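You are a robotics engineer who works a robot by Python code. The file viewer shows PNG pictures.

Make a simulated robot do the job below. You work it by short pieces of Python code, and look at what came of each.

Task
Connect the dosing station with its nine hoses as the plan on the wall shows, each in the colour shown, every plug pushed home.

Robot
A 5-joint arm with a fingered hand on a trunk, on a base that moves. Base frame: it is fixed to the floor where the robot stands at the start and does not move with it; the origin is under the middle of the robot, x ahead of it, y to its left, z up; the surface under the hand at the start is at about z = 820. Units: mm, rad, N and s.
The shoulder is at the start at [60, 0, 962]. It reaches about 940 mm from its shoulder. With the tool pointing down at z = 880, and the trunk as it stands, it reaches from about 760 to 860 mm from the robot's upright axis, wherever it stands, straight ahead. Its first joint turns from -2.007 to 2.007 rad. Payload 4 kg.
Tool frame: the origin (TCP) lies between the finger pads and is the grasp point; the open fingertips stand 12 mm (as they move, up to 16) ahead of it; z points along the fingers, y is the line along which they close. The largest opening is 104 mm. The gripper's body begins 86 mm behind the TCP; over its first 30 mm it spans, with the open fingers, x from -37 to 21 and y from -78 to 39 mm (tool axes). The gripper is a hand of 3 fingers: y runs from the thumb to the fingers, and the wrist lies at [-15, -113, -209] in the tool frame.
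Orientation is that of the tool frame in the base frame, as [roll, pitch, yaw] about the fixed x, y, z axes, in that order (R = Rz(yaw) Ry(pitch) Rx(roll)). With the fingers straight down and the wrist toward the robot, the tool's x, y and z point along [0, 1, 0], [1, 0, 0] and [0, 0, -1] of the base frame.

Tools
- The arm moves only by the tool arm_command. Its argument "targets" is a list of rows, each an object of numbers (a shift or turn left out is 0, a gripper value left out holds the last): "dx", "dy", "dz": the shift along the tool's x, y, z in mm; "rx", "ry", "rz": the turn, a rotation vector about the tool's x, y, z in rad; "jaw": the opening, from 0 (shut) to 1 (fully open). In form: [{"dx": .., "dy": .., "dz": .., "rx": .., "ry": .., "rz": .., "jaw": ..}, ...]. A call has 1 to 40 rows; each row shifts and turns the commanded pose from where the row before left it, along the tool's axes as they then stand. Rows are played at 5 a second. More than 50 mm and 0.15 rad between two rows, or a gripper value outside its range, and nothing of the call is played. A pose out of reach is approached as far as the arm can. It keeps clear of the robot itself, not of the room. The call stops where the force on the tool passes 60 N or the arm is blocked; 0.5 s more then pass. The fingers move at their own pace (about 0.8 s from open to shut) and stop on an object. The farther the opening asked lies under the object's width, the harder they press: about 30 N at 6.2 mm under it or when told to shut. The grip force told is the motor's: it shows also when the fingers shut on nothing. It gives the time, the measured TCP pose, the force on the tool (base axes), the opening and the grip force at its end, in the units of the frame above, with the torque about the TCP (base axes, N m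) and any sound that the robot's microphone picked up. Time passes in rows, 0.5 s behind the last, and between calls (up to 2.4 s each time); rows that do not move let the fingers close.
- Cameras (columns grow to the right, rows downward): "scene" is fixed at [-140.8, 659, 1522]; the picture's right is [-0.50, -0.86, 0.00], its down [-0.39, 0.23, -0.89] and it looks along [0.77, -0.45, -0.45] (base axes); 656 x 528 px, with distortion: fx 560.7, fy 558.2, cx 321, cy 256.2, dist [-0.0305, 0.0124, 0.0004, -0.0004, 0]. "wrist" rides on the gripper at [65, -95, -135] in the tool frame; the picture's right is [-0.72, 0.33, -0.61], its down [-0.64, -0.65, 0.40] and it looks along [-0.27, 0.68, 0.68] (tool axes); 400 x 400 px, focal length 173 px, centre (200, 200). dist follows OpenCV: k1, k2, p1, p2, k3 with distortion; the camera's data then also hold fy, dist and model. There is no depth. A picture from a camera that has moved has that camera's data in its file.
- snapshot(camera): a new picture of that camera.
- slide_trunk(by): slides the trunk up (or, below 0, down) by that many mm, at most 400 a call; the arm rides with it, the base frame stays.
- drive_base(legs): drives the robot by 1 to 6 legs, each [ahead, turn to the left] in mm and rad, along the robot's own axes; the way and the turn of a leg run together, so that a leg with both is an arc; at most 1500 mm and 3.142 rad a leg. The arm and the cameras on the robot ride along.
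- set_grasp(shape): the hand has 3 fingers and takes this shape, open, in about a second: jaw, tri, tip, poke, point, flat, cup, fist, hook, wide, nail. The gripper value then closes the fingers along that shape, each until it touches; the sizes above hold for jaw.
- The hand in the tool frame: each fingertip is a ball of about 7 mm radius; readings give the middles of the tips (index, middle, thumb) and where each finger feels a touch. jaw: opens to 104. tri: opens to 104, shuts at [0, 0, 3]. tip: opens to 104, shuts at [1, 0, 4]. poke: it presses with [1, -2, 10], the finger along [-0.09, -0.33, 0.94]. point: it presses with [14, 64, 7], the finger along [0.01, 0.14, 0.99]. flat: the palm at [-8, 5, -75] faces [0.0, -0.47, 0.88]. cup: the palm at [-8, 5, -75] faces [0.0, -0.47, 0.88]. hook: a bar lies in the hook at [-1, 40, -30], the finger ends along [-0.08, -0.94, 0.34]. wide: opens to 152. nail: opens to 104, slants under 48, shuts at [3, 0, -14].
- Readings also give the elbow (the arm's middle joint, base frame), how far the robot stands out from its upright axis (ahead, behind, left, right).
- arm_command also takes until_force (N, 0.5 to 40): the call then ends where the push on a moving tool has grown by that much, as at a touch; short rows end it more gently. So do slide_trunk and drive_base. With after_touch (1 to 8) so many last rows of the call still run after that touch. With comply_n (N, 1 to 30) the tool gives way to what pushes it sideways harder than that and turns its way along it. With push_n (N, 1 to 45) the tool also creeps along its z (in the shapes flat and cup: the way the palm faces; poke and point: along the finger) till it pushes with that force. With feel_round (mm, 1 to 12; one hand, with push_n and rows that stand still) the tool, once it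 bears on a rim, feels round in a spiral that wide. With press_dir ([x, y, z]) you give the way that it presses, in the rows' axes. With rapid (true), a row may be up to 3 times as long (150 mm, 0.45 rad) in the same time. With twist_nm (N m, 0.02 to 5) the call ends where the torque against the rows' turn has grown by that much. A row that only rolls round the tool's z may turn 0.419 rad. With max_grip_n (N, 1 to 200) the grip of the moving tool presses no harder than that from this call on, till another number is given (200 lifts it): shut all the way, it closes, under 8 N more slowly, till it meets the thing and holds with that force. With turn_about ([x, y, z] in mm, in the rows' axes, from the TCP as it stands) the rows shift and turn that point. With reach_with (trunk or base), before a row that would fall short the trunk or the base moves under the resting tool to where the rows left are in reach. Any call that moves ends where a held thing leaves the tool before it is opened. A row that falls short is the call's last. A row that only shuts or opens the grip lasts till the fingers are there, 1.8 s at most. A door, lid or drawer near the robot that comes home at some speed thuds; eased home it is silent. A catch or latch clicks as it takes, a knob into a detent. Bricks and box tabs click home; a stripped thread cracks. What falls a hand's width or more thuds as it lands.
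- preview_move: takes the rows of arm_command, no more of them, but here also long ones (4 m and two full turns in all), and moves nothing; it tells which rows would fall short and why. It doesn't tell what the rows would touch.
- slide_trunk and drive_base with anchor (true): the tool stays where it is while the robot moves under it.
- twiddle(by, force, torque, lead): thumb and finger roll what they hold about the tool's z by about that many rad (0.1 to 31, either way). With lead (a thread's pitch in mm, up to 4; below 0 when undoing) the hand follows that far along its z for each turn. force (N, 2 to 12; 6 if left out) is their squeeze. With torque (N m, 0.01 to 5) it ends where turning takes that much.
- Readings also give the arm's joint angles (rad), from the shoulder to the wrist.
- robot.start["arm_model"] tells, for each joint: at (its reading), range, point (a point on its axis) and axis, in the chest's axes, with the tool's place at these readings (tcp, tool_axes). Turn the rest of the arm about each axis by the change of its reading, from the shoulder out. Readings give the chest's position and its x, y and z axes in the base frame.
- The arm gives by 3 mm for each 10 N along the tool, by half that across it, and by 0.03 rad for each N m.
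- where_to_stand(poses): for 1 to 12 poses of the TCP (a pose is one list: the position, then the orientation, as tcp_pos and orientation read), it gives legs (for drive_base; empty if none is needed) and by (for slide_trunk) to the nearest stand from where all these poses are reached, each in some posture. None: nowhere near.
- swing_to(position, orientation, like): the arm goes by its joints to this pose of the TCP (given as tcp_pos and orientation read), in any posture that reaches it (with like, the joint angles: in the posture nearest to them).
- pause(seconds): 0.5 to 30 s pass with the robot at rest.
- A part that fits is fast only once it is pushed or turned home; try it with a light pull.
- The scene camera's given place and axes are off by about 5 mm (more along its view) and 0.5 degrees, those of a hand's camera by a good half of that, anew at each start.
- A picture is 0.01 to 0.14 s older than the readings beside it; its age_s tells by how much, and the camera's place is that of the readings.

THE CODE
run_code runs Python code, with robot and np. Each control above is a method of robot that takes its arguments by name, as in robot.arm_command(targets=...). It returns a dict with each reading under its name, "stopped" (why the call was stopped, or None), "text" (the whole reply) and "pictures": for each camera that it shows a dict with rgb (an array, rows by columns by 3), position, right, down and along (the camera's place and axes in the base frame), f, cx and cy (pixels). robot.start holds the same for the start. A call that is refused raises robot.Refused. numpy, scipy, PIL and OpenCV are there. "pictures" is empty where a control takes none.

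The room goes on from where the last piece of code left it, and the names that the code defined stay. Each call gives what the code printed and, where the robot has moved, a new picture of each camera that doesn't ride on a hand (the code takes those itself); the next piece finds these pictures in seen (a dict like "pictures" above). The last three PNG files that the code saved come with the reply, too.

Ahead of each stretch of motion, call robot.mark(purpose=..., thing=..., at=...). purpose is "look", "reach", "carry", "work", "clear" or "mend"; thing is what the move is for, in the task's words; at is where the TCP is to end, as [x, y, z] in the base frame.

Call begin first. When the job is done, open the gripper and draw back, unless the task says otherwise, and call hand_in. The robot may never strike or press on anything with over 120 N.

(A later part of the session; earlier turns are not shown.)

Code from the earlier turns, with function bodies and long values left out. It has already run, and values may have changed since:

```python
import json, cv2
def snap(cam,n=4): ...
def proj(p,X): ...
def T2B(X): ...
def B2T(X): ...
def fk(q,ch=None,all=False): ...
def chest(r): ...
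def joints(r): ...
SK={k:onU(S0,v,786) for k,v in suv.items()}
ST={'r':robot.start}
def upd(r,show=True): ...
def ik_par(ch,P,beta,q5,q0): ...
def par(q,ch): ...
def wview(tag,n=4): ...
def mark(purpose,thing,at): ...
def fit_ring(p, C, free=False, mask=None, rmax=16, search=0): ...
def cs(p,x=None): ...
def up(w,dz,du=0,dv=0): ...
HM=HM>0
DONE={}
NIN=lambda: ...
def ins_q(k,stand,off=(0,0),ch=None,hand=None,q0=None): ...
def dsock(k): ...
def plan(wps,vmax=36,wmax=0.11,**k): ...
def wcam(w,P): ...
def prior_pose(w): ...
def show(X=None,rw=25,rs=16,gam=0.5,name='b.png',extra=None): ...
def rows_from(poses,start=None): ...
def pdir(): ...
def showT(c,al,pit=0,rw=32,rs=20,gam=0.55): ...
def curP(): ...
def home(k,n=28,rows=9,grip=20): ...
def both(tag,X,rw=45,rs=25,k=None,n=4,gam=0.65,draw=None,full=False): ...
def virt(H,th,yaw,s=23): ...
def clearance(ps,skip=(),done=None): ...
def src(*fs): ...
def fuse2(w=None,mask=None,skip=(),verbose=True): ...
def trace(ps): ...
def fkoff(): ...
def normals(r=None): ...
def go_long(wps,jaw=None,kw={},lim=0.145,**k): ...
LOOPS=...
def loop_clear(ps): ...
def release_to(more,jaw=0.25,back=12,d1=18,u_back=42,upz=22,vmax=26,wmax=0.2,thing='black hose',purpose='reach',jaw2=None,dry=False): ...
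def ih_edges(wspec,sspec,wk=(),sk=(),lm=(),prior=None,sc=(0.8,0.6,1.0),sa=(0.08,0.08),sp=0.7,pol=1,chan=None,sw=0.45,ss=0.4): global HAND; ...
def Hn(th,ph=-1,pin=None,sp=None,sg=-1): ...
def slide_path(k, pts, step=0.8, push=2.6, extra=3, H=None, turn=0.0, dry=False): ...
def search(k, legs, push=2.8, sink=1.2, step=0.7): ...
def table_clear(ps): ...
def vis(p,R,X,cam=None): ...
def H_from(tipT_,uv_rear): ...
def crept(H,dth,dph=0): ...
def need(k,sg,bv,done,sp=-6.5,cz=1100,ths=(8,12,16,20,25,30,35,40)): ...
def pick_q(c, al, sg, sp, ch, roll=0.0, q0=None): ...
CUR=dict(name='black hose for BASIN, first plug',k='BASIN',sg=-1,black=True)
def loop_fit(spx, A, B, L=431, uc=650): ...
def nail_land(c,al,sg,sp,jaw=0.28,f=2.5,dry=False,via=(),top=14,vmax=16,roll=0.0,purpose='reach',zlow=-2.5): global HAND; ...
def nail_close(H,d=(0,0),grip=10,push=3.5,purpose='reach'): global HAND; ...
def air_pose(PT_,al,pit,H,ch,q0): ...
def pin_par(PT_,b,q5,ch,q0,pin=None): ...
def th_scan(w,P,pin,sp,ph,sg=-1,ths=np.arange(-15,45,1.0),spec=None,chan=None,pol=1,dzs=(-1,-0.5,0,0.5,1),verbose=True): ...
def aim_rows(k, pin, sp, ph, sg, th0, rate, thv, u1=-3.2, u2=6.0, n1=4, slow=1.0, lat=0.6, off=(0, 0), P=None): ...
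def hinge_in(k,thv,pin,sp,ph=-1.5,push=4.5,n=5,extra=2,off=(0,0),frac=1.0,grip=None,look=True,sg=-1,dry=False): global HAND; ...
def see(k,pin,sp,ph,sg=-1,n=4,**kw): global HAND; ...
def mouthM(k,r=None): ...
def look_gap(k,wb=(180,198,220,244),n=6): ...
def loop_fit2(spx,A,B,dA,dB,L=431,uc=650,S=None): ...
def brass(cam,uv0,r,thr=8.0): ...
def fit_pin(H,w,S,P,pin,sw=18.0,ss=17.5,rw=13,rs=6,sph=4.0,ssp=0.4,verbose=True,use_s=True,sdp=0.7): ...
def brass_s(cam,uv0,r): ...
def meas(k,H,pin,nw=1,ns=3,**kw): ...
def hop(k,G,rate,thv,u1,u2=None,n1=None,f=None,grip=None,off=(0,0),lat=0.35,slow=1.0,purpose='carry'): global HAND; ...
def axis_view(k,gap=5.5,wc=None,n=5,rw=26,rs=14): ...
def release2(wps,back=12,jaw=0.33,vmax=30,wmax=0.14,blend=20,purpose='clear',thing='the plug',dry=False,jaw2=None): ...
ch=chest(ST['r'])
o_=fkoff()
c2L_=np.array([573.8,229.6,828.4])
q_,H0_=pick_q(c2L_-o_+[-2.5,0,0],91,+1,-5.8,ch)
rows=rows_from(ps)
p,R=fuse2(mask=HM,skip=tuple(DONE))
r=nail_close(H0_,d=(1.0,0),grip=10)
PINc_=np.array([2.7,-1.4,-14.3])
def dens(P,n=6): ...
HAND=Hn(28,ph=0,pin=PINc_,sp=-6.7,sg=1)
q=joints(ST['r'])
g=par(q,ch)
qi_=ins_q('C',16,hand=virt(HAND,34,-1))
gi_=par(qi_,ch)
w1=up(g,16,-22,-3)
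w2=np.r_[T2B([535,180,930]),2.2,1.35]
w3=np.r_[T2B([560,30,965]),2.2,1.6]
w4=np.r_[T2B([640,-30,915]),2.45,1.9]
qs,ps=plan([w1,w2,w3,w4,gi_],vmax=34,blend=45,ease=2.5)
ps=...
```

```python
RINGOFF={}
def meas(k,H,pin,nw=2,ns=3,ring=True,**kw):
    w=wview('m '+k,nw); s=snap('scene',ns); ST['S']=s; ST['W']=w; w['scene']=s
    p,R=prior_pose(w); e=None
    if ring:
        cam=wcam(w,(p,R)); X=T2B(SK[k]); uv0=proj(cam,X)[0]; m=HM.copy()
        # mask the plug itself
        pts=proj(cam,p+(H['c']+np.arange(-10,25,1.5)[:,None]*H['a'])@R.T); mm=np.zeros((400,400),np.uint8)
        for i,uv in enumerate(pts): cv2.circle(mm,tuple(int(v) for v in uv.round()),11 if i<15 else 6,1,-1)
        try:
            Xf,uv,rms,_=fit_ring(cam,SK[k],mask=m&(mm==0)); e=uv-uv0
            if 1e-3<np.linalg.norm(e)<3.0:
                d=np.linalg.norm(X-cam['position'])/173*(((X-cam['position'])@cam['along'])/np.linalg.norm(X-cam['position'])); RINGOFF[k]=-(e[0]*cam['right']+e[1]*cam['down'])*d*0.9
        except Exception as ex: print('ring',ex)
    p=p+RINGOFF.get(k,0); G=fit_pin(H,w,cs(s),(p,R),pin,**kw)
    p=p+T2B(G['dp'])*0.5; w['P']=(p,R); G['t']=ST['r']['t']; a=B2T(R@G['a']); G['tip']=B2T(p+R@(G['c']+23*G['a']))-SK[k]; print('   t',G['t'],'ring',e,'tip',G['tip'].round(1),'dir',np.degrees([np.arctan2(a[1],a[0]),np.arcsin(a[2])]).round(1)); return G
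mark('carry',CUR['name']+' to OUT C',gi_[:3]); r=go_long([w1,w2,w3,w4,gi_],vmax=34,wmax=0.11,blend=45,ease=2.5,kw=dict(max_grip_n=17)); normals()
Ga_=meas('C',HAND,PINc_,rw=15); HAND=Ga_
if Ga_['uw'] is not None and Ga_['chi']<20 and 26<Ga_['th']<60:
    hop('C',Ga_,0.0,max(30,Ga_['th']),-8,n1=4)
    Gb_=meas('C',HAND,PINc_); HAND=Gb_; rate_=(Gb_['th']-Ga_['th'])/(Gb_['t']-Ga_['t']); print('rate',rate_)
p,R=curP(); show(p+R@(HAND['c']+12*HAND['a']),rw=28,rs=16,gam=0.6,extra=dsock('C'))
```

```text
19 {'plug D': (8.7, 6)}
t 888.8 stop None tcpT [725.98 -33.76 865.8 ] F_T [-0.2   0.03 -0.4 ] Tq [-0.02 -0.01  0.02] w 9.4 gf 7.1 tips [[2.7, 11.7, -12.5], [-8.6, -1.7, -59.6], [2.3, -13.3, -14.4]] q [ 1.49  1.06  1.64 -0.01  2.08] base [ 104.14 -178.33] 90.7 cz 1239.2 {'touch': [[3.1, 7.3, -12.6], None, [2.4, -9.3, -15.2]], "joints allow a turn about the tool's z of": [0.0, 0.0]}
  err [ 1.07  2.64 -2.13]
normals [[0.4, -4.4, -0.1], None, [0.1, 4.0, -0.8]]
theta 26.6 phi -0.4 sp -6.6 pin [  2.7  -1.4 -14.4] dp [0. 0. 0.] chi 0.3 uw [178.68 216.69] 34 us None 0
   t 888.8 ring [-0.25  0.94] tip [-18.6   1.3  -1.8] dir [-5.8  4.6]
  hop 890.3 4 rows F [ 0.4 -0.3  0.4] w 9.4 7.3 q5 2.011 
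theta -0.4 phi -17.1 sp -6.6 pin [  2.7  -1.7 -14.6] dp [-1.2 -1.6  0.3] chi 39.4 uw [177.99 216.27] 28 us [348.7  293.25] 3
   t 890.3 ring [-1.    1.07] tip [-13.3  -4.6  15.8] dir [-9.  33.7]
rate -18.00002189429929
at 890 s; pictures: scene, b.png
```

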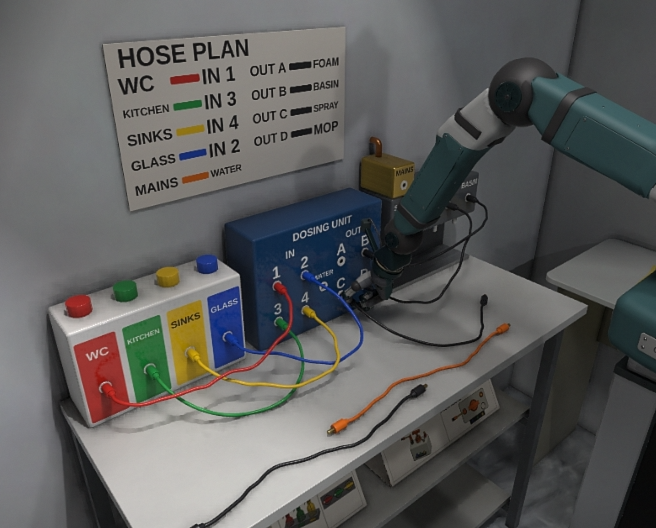

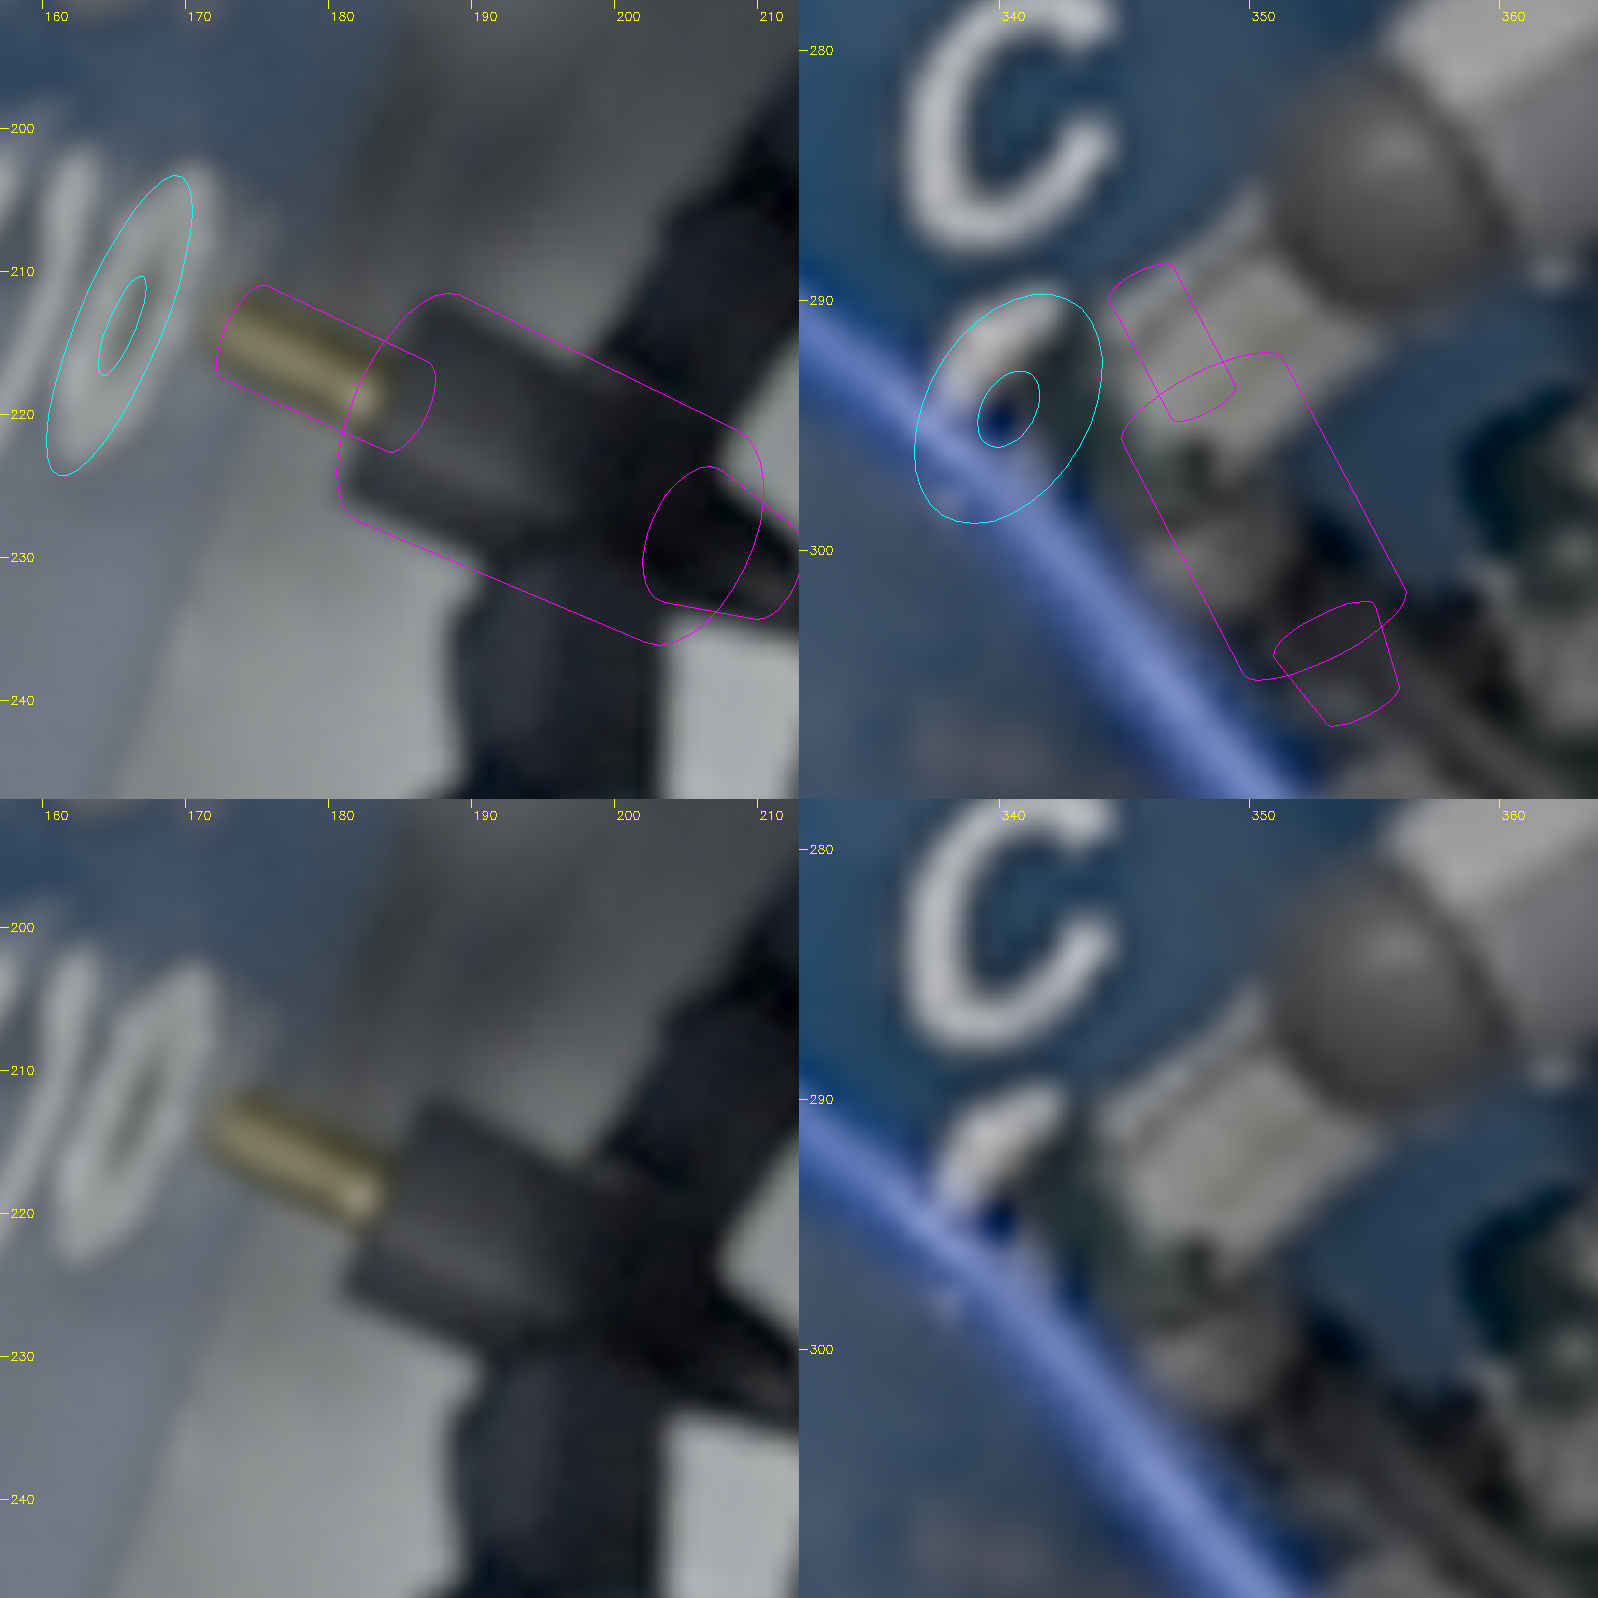

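```python
RINGOFF.clear(); HAND=Hn(26.5,ph=-0.5,pin=PINc_,sp=-6.7,sg=1); HAND['ph0']=-0.5
PINc_=np.array([2.5,-1.0,-13.8]); Gb_=meas('C',HAND,PINc_,nw=8,ns=8,ring=False,use_s=False,sw=17.7); HAND=Gb_
Hf_=ih_edges([(1,2,10),(-1,3,9)],[],wk=[(17.7,Gb_['uw'],0.3)],prior=HAND,sc=(1,0.4,0.6),sa=(0.035,0.1),sp=0.01)
```

```text
theta 25.7 phi -0.6 sp -6.7 pin [  2.5  -1.  -13.8] dp [0. 0. 0.] chi 0.0 uw [178.   216.28] 29 us None 0
   t 890.3 ring None tip [-6.6 -0.4  0. ] dir [-3.3  3.6]
c [  8.78  -1.11 -10.8 ] yaw -0.7 theta 25.3 tip [29.57 -1.38 -0.97] +- [0.76 1.4 ] shift [0.   0.   0.   0.09 0.  ] res [ 0.2 -0.1  0.1 -0.  -0.1  0.   0.   0.   0.2  0.  -0.1 -0.1 -0.   0.   0.2 -0.4  0.   0.2  0.4  0.1 -0.1]
true tip-socket [-6.42 -0.45  0.21]
at 890 s; pictures: b.png
```

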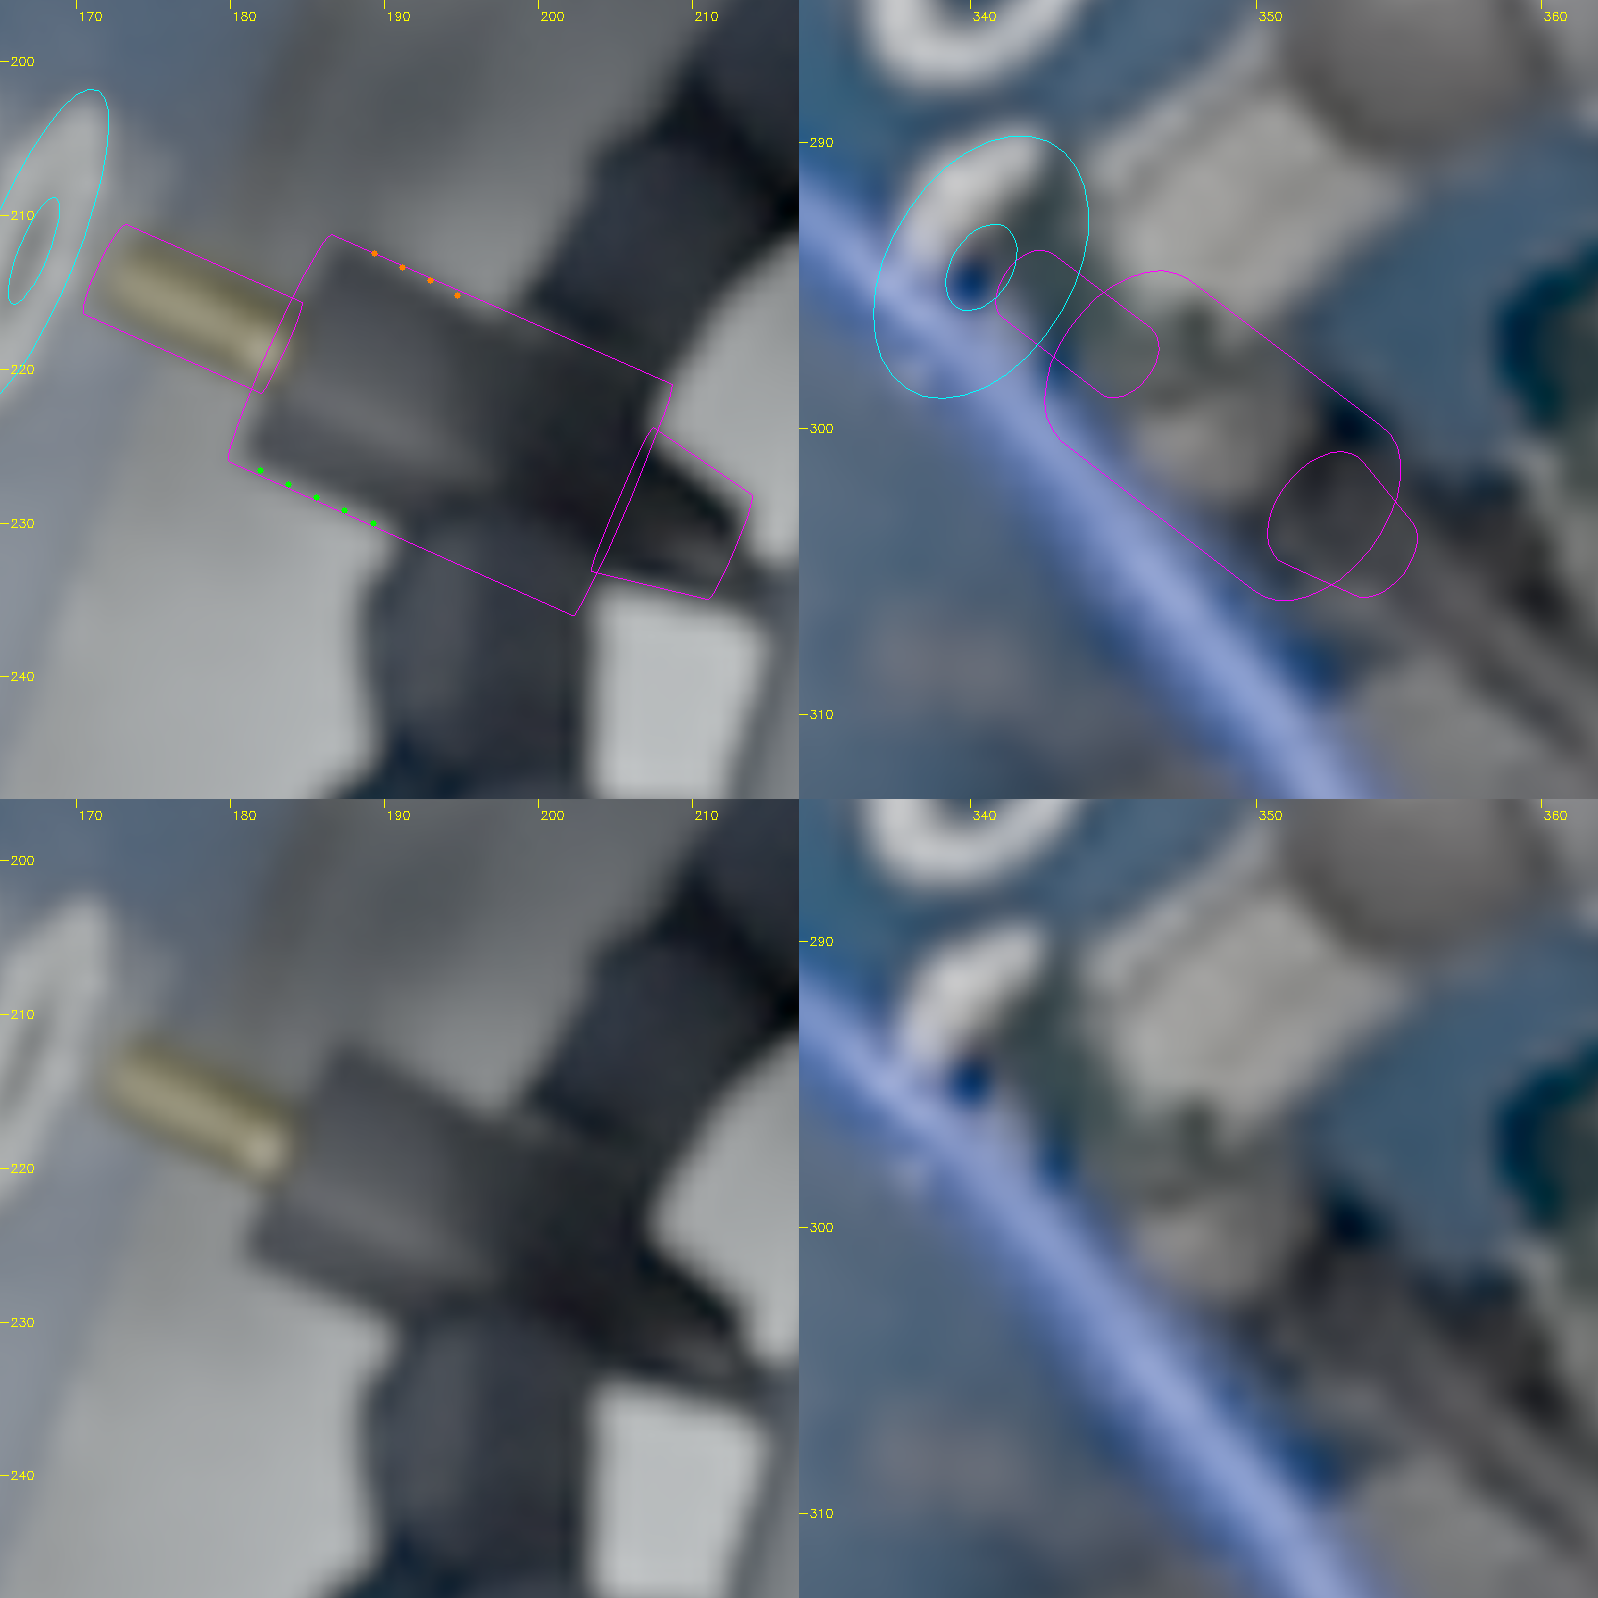

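```python
import time
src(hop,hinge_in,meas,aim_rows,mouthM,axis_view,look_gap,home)
```

```text
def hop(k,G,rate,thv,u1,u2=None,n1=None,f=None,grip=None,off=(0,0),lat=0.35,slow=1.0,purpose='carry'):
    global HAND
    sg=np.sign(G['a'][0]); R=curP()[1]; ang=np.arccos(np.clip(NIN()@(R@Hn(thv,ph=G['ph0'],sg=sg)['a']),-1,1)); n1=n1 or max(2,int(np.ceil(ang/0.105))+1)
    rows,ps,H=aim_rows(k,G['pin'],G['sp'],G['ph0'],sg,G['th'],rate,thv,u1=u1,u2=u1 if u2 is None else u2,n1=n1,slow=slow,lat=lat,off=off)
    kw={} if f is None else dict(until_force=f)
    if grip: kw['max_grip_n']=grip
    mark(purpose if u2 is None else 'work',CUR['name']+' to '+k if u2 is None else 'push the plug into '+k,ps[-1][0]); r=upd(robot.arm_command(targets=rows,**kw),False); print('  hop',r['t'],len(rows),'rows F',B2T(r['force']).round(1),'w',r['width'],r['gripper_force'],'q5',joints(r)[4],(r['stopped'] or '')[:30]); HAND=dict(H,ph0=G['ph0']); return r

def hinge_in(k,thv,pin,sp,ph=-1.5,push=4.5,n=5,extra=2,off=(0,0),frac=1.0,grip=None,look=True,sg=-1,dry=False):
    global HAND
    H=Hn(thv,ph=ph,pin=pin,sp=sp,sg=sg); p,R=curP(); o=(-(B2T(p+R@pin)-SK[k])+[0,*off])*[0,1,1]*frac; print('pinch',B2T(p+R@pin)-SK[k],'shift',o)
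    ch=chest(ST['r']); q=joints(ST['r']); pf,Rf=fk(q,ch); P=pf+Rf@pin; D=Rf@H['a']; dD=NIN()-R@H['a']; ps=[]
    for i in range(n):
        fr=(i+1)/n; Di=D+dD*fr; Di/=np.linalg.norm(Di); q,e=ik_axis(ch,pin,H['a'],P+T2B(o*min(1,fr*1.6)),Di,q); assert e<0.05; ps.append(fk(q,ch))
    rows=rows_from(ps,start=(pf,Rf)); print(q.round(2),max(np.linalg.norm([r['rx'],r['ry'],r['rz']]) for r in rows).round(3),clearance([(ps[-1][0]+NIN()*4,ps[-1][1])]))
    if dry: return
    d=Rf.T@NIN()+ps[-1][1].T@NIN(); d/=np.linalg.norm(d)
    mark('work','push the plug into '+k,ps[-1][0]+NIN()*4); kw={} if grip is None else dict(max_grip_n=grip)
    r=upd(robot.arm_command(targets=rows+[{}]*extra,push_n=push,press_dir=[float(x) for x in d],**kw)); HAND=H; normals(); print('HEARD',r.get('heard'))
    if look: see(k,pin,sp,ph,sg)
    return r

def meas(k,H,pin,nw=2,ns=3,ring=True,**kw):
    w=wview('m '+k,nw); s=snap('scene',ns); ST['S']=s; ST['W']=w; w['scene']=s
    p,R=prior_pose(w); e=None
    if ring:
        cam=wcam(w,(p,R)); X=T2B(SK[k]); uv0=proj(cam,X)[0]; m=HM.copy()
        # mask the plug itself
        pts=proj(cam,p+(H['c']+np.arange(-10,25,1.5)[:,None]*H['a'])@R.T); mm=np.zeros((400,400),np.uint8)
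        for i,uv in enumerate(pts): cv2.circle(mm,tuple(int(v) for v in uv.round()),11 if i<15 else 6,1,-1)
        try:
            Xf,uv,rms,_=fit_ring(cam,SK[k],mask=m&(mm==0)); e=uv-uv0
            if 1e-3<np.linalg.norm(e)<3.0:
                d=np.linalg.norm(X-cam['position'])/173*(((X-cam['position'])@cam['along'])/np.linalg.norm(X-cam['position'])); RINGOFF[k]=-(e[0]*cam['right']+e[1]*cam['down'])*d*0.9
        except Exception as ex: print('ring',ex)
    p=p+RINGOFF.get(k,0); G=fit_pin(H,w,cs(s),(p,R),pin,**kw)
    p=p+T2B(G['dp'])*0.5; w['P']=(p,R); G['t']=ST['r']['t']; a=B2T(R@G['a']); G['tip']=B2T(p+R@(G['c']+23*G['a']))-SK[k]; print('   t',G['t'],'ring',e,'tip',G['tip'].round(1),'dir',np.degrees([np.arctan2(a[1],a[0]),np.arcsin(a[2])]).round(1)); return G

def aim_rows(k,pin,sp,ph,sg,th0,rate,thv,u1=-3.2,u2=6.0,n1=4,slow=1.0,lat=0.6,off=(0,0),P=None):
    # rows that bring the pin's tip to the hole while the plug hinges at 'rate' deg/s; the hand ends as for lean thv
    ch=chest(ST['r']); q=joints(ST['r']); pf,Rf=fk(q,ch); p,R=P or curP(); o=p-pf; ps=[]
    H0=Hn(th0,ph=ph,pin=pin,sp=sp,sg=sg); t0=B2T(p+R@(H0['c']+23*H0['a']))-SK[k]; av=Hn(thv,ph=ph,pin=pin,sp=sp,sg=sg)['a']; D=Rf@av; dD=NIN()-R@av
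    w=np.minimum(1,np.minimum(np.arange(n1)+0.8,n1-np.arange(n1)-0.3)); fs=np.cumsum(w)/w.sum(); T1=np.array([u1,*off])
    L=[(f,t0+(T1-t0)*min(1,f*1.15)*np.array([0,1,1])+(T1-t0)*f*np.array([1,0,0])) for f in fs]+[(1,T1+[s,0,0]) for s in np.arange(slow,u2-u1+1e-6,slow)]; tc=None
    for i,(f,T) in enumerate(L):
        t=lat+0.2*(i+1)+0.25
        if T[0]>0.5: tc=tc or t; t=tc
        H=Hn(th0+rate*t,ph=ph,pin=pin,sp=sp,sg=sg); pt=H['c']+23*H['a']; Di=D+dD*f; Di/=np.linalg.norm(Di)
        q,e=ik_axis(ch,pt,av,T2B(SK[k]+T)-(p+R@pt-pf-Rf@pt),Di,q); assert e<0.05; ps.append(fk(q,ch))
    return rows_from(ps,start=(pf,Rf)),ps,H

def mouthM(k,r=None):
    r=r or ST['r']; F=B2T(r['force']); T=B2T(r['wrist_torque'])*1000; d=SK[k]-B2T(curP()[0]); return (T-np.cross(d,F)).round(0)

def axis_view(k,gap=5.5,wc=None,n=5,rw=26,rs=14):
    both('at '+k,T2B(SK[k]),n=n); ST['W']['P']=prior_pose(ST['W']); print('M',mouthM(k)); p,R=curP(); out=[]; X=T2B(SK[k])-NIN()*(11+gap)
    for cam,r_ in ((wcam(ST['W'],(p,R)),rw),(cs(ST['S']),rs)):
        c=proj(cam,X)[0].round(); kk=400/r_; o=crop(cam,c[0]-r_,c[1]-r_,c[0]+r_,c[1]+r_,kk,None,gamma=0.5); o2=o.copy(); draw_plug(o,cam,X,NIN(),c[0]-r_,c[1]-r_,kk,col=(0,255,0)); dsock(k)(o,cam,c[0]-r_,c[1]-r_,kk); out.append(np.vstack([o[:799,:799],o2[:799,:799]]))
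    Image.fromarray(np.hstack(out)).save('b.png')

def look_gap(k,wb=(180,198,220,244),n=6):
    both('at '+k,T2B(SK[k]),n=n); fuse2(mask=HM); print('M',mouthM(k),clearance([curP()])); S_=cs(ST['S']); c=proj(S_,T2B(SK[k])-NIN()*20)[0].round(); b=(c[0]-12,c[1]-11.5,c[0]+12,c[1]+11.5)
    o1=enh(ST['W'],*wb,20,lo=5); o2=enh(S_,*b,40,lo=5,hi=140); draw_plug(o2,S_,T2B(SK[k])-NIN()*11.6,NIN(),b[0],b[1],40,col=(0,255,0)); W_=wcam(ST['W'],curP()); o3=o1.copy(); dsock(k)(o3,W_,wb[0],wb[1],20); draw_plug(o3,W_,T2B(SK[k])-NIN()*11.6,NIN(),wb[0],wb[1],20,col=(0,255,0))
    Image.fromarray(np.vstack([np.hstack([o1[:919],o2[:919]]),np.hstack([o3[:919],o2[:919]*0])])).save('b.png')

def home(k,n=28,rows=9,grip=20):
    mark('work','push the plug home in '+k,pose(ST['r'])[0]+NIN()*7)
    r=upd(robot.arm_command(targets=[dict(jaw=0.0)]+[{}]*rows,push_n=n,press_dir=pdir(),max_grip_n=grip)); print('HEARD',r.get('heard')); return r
at 890 s; pictures: none, as the robot has not moved
```

```python
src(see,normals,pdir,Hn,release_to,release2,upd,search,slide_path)
HAND=Gb_
print({k:(np.round(v,2) if not isinstance(v,(dict,list)) else '..') for k,v in Gb_.items()})
print(joints(ST['r']).round(3), ST['r']['width'], ST['r']['gripper_force'], B2T(ST['r']['force']).round(2))
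axis_view('C',gap=18)
```

```text
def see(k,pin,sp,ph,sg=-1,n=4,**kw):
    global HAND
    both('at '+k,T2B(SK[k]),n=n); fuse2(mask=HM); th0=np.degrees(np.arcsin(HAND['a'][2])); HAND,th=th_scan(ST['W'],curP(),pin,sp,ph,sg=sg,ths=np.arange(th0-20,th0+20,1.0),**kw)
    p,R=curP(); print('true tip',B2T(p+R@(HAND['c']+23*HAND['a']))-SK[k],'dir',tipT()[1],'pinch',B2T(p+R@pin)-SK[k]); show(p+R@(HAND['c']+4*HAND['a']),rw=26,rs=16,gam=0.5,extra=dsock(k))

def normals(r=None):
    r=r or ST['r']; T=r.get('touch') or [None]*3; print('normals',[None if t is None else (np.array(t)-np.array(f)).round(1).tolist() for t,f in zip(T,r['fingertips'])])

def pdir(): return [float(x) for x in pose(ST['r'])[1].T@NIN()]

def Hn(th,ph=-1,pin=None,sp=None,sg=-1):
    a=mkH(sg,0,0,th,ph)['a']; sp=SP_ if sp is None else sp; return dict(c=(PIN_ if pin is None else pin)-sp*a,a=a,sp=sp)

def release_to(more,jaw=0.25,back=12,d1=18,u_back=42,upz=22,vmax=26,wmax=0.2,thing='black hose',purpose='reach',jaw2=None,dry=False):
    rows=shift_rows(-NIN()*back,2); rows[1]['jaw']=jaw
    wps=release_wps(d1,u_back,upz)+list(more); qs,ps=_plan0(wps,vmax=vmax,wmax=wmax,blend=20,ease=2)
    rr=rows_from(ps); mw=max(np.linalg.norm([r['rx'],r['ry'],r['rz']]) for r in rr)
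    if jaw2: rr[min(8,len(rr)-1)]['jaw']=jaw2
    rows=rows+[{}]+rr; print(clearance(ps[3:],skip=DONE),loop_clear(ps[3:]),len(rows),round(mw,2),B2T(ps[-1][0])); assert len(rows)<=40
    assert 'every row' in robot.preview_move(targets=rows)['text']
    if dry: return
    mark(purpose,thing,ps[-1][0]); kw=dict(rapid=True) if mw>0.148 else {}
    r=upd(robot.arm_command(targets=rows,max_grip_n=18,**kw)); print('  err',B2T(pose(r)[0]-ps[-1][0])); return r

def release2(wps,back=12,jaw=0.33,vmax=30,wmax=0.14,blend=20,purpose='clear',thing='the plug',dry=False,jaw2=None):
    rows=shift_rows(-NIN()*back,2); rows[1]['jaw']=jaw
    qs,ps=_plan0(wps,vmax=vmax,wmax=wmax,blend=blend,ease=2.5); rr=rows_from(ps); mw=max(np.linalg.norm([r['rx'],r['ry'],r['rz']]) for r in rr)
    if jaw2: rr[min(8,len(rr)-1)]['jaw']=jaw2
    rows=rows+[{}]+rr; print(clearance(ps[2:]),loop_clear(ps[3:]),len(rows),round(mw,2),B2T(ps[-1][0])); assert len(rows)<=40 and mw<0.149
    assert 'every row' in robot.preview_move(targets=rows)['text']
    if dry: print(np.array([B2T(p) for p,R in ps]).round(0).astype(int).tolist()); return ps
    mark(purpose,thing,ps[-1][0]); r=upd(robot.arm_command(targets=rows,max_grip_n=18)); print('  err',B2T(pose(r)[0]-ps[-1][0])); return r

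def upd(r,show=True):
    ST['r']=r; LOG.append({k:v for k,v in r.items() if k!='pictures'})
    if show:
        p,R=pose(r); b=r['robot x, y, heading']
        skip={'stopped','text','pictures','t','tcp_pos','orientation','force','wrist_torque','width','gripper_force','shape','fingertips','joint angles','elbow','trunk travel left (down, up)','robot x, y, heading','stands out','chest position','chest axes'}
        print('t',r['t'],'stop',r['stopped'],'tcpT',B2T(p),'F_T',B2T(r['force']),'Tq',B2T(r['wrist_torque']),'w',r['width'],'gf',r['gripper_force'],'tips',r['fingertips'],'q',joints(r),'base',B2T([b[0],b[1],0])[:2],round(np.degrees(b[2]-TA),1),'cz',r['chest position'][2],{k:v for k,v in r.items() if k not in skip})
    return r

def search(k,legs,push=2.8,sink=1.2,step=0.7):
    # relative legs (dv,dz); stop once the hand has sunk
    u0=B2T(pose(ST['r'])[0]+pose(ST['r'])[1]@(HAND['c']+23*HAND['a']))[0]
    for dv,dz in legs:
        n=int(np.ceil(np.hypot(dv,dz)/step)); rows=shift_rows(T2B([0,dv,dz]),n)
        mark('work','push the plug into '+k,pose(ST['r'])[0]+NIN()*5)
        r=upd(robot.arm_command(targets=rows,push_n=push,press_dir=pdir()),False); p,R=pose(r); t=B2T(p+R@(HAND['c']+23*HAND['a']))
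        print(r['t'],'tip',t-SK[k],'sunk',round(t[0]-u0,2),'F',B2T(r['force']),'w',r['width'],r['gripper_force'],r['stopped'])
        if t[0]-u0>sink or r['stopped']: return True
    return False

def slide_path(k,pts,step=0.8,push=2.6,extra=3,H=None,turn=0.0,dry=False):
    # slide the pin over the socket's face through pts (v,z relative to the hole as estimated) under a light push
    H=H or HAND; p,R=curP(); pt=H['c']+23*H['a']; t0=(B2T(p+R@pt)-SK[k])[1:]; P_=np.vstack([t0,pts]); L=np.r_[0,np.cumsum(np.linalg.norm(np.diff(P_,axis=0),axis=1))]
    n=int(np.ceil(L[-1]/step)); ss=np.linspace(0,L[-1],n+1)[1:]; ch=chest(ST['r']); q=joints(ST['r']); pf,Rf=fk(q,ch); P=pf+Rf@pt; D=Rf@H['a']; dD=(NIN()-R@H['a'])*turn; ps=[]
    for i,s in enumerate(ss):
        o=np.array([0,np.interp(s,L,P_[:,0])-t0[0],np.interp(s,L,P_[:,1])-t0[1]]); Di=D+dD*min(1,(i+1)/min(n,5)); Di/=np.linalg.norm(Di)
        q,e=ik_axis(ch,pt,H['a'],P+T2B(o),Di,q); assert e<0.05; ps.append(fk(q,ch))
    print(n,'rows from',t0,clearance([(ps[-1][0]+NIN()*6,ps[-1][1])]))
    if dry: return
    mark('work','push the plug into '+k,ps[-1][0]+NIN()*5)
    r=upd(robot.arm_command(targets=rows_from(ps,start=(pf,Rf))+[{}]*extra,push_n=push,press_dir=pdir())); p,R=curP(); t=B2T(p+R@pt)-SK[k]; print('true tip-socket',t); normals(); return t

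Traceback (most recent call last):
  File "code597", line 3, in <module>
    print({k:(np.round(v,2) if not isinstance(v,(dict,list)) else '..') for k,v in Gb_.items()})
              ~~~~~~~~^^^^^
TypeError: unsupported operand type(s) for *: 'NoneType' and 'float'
at 890 s; pictures: none, as the robot has not moved
```

```python
HAND=Gb_
print(Gb_)
print(joints(ST['r']).round(3), ST['r']['width'], ST['r']['gripper_force'], B2T(ST['r']['force']).round(2))
axis_view('C',gap=18)
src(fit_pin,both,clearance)
```

```text
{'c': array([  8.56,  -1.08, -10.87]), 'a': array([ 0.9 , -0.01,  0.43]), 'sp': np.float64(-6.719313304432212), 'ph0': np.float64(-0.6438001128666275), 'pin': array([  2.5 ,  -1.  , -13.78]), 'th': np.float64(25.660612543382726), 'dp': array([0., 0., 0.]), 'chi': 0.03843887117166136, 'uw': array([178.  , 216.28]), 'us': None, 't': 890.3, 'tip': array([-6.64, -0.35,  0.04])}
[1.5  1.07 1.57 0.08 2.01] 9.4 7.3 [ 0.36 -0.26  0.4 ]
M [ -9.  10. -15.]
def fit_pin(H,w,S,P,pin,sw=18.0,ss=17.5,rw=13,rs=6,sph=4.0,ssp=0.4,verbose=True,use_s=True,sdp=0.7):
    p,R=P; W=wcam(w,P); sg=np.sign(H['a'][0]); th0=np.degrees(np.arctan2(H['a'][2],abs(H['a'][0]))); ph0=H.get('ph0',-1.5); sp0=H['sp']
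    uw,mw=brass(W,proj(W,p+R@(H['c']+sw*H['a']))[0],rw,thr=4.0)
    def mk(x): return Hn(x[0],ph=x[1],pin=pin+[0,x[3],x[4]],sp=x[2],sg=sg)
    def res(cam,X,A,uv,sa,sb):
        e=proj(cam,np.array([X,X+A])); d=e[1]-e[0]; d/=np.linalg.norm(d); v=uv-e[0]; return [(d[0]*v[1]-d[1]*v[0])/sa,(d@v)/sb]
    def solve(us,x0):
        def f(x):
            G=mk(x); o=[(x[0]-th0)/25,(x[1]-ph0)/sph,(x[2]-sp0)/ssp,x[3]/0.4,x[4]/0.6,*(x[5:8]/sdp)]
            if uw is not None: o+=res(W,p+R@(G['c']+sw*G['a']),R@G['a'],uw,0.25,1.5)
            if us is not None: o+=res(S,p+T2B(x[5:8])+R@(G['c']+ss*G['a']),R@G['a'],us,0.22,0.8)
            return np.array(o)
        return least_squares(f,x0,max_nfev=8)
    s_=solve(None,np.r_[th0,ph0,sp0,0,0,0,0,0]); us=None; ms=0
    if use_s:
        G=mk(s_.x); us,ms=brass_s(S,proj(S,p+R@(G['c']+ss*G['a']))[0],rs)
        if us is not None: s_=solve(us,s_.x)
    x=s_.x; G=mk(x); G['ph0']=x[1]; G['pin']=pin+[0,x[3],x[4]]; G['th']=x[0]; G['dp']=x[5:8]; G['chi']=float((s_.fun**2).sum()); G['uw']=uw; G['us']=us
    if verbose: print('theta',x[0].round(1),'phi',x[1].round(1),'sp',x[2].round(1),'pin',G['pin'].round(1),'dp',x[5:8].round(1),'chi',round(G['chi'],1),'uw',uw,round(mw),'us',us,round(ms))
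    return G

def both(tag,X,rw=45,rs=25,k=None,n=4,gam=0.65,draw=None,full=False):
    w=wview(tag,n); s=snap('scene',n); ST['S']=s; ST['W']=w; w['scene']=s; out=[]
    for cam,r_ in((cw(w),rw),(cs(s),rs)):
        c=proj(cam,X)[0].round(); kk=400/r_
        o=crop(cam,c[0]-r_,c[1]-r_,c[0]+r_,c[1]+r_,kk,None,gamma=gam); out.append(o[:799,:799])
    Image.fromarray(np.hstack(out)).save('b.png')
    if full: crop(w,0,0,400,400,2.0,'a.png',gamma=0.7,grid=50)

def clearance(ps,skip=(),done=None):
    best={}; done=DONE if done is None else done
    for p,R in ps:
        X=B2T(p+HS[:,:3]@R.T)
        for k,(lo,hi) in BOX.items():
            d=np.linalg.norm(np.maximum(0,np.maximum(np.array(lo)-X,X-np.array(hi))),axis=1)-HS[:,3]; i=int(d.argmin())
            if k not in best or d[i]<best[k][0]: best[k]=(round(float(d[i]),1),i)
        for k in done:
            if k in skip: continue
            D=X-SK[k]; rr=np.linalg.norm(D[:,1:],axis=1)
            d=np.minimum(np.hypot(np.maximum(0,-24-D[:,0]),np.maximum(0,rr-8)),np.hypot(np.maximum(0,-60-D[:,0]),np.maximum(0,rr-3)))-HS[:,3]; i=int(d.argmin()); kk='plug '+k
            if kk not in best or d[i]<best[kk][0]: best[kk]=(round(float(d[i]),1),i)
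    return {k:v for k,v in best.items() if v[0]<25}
at 890 s; pictures: b.png
```

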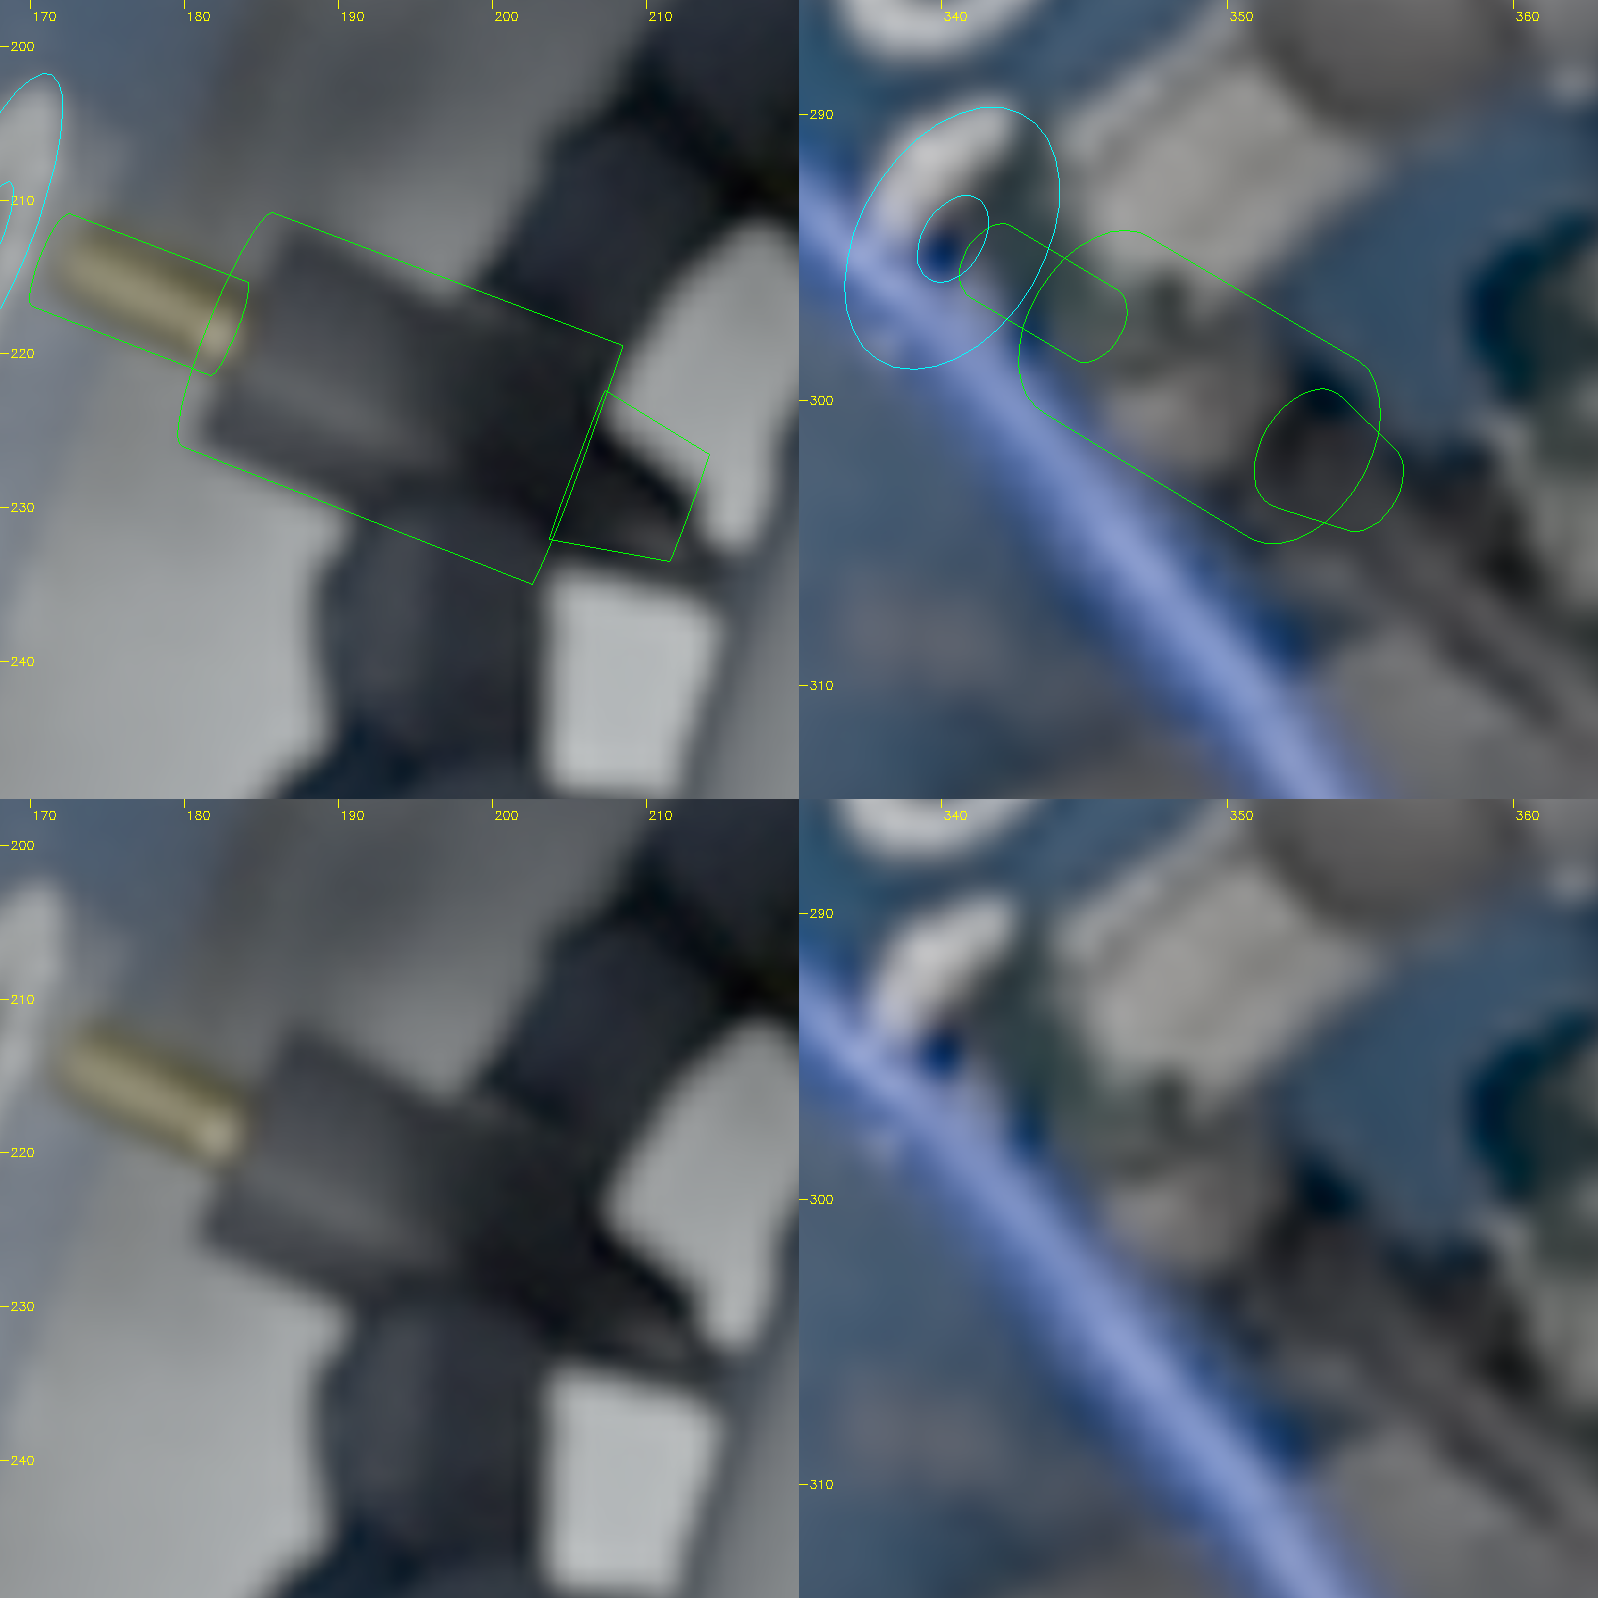

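```python
RINGOFF.clear()
r=hop('C',Gb_,-0.5,30,-3,u2=6,n1=2,f=2.5)
G_=meas('C',HAND,Gb_['pin'],ring=False,use_s=False,sw=16.5)
normals(); print(mouthM('C'), clearance([curP()]))
p,R=curP(); print('pinch',B2T(p+R@Gb_['pin'])-SK['C'], 'tip by held',B2T(p+R@(HAND['c']+23*HAND['a']))-SK['C'])
axis_view('C',gap=11)
```

```text
hop 892.9 11 rows F [-0.4 -0.3 -0.8] w 9.4 11.7 q5 2.009 stopped in row 11: the force o
theta 29.1 phi -1.1 sp -6.7 pin [  2.5  -1.  -13.8] dp [0. 0. 0.] chi 0.1 uw [178.75 217.7 ] 28 us None 0
   t 892.9 ring None tip [ 2.2  1.2 -1.5] dir [-0.6  0.7]
normals [[1.1, -4.7, -1.0], None, [0.9, 4.7, -1.1]]
[-43. -19.  -9.] {'dos': (17.9, 16), 'plug D': (5.6, 6), 'plug B': (20.1, 13)}
pinch [-27.57   1.54  -1.8 ] tip by held [ 2.02 -0.5   0.04]
M [-43. -19.  -9.]
at 893 s; pictures: scene, b.png
```

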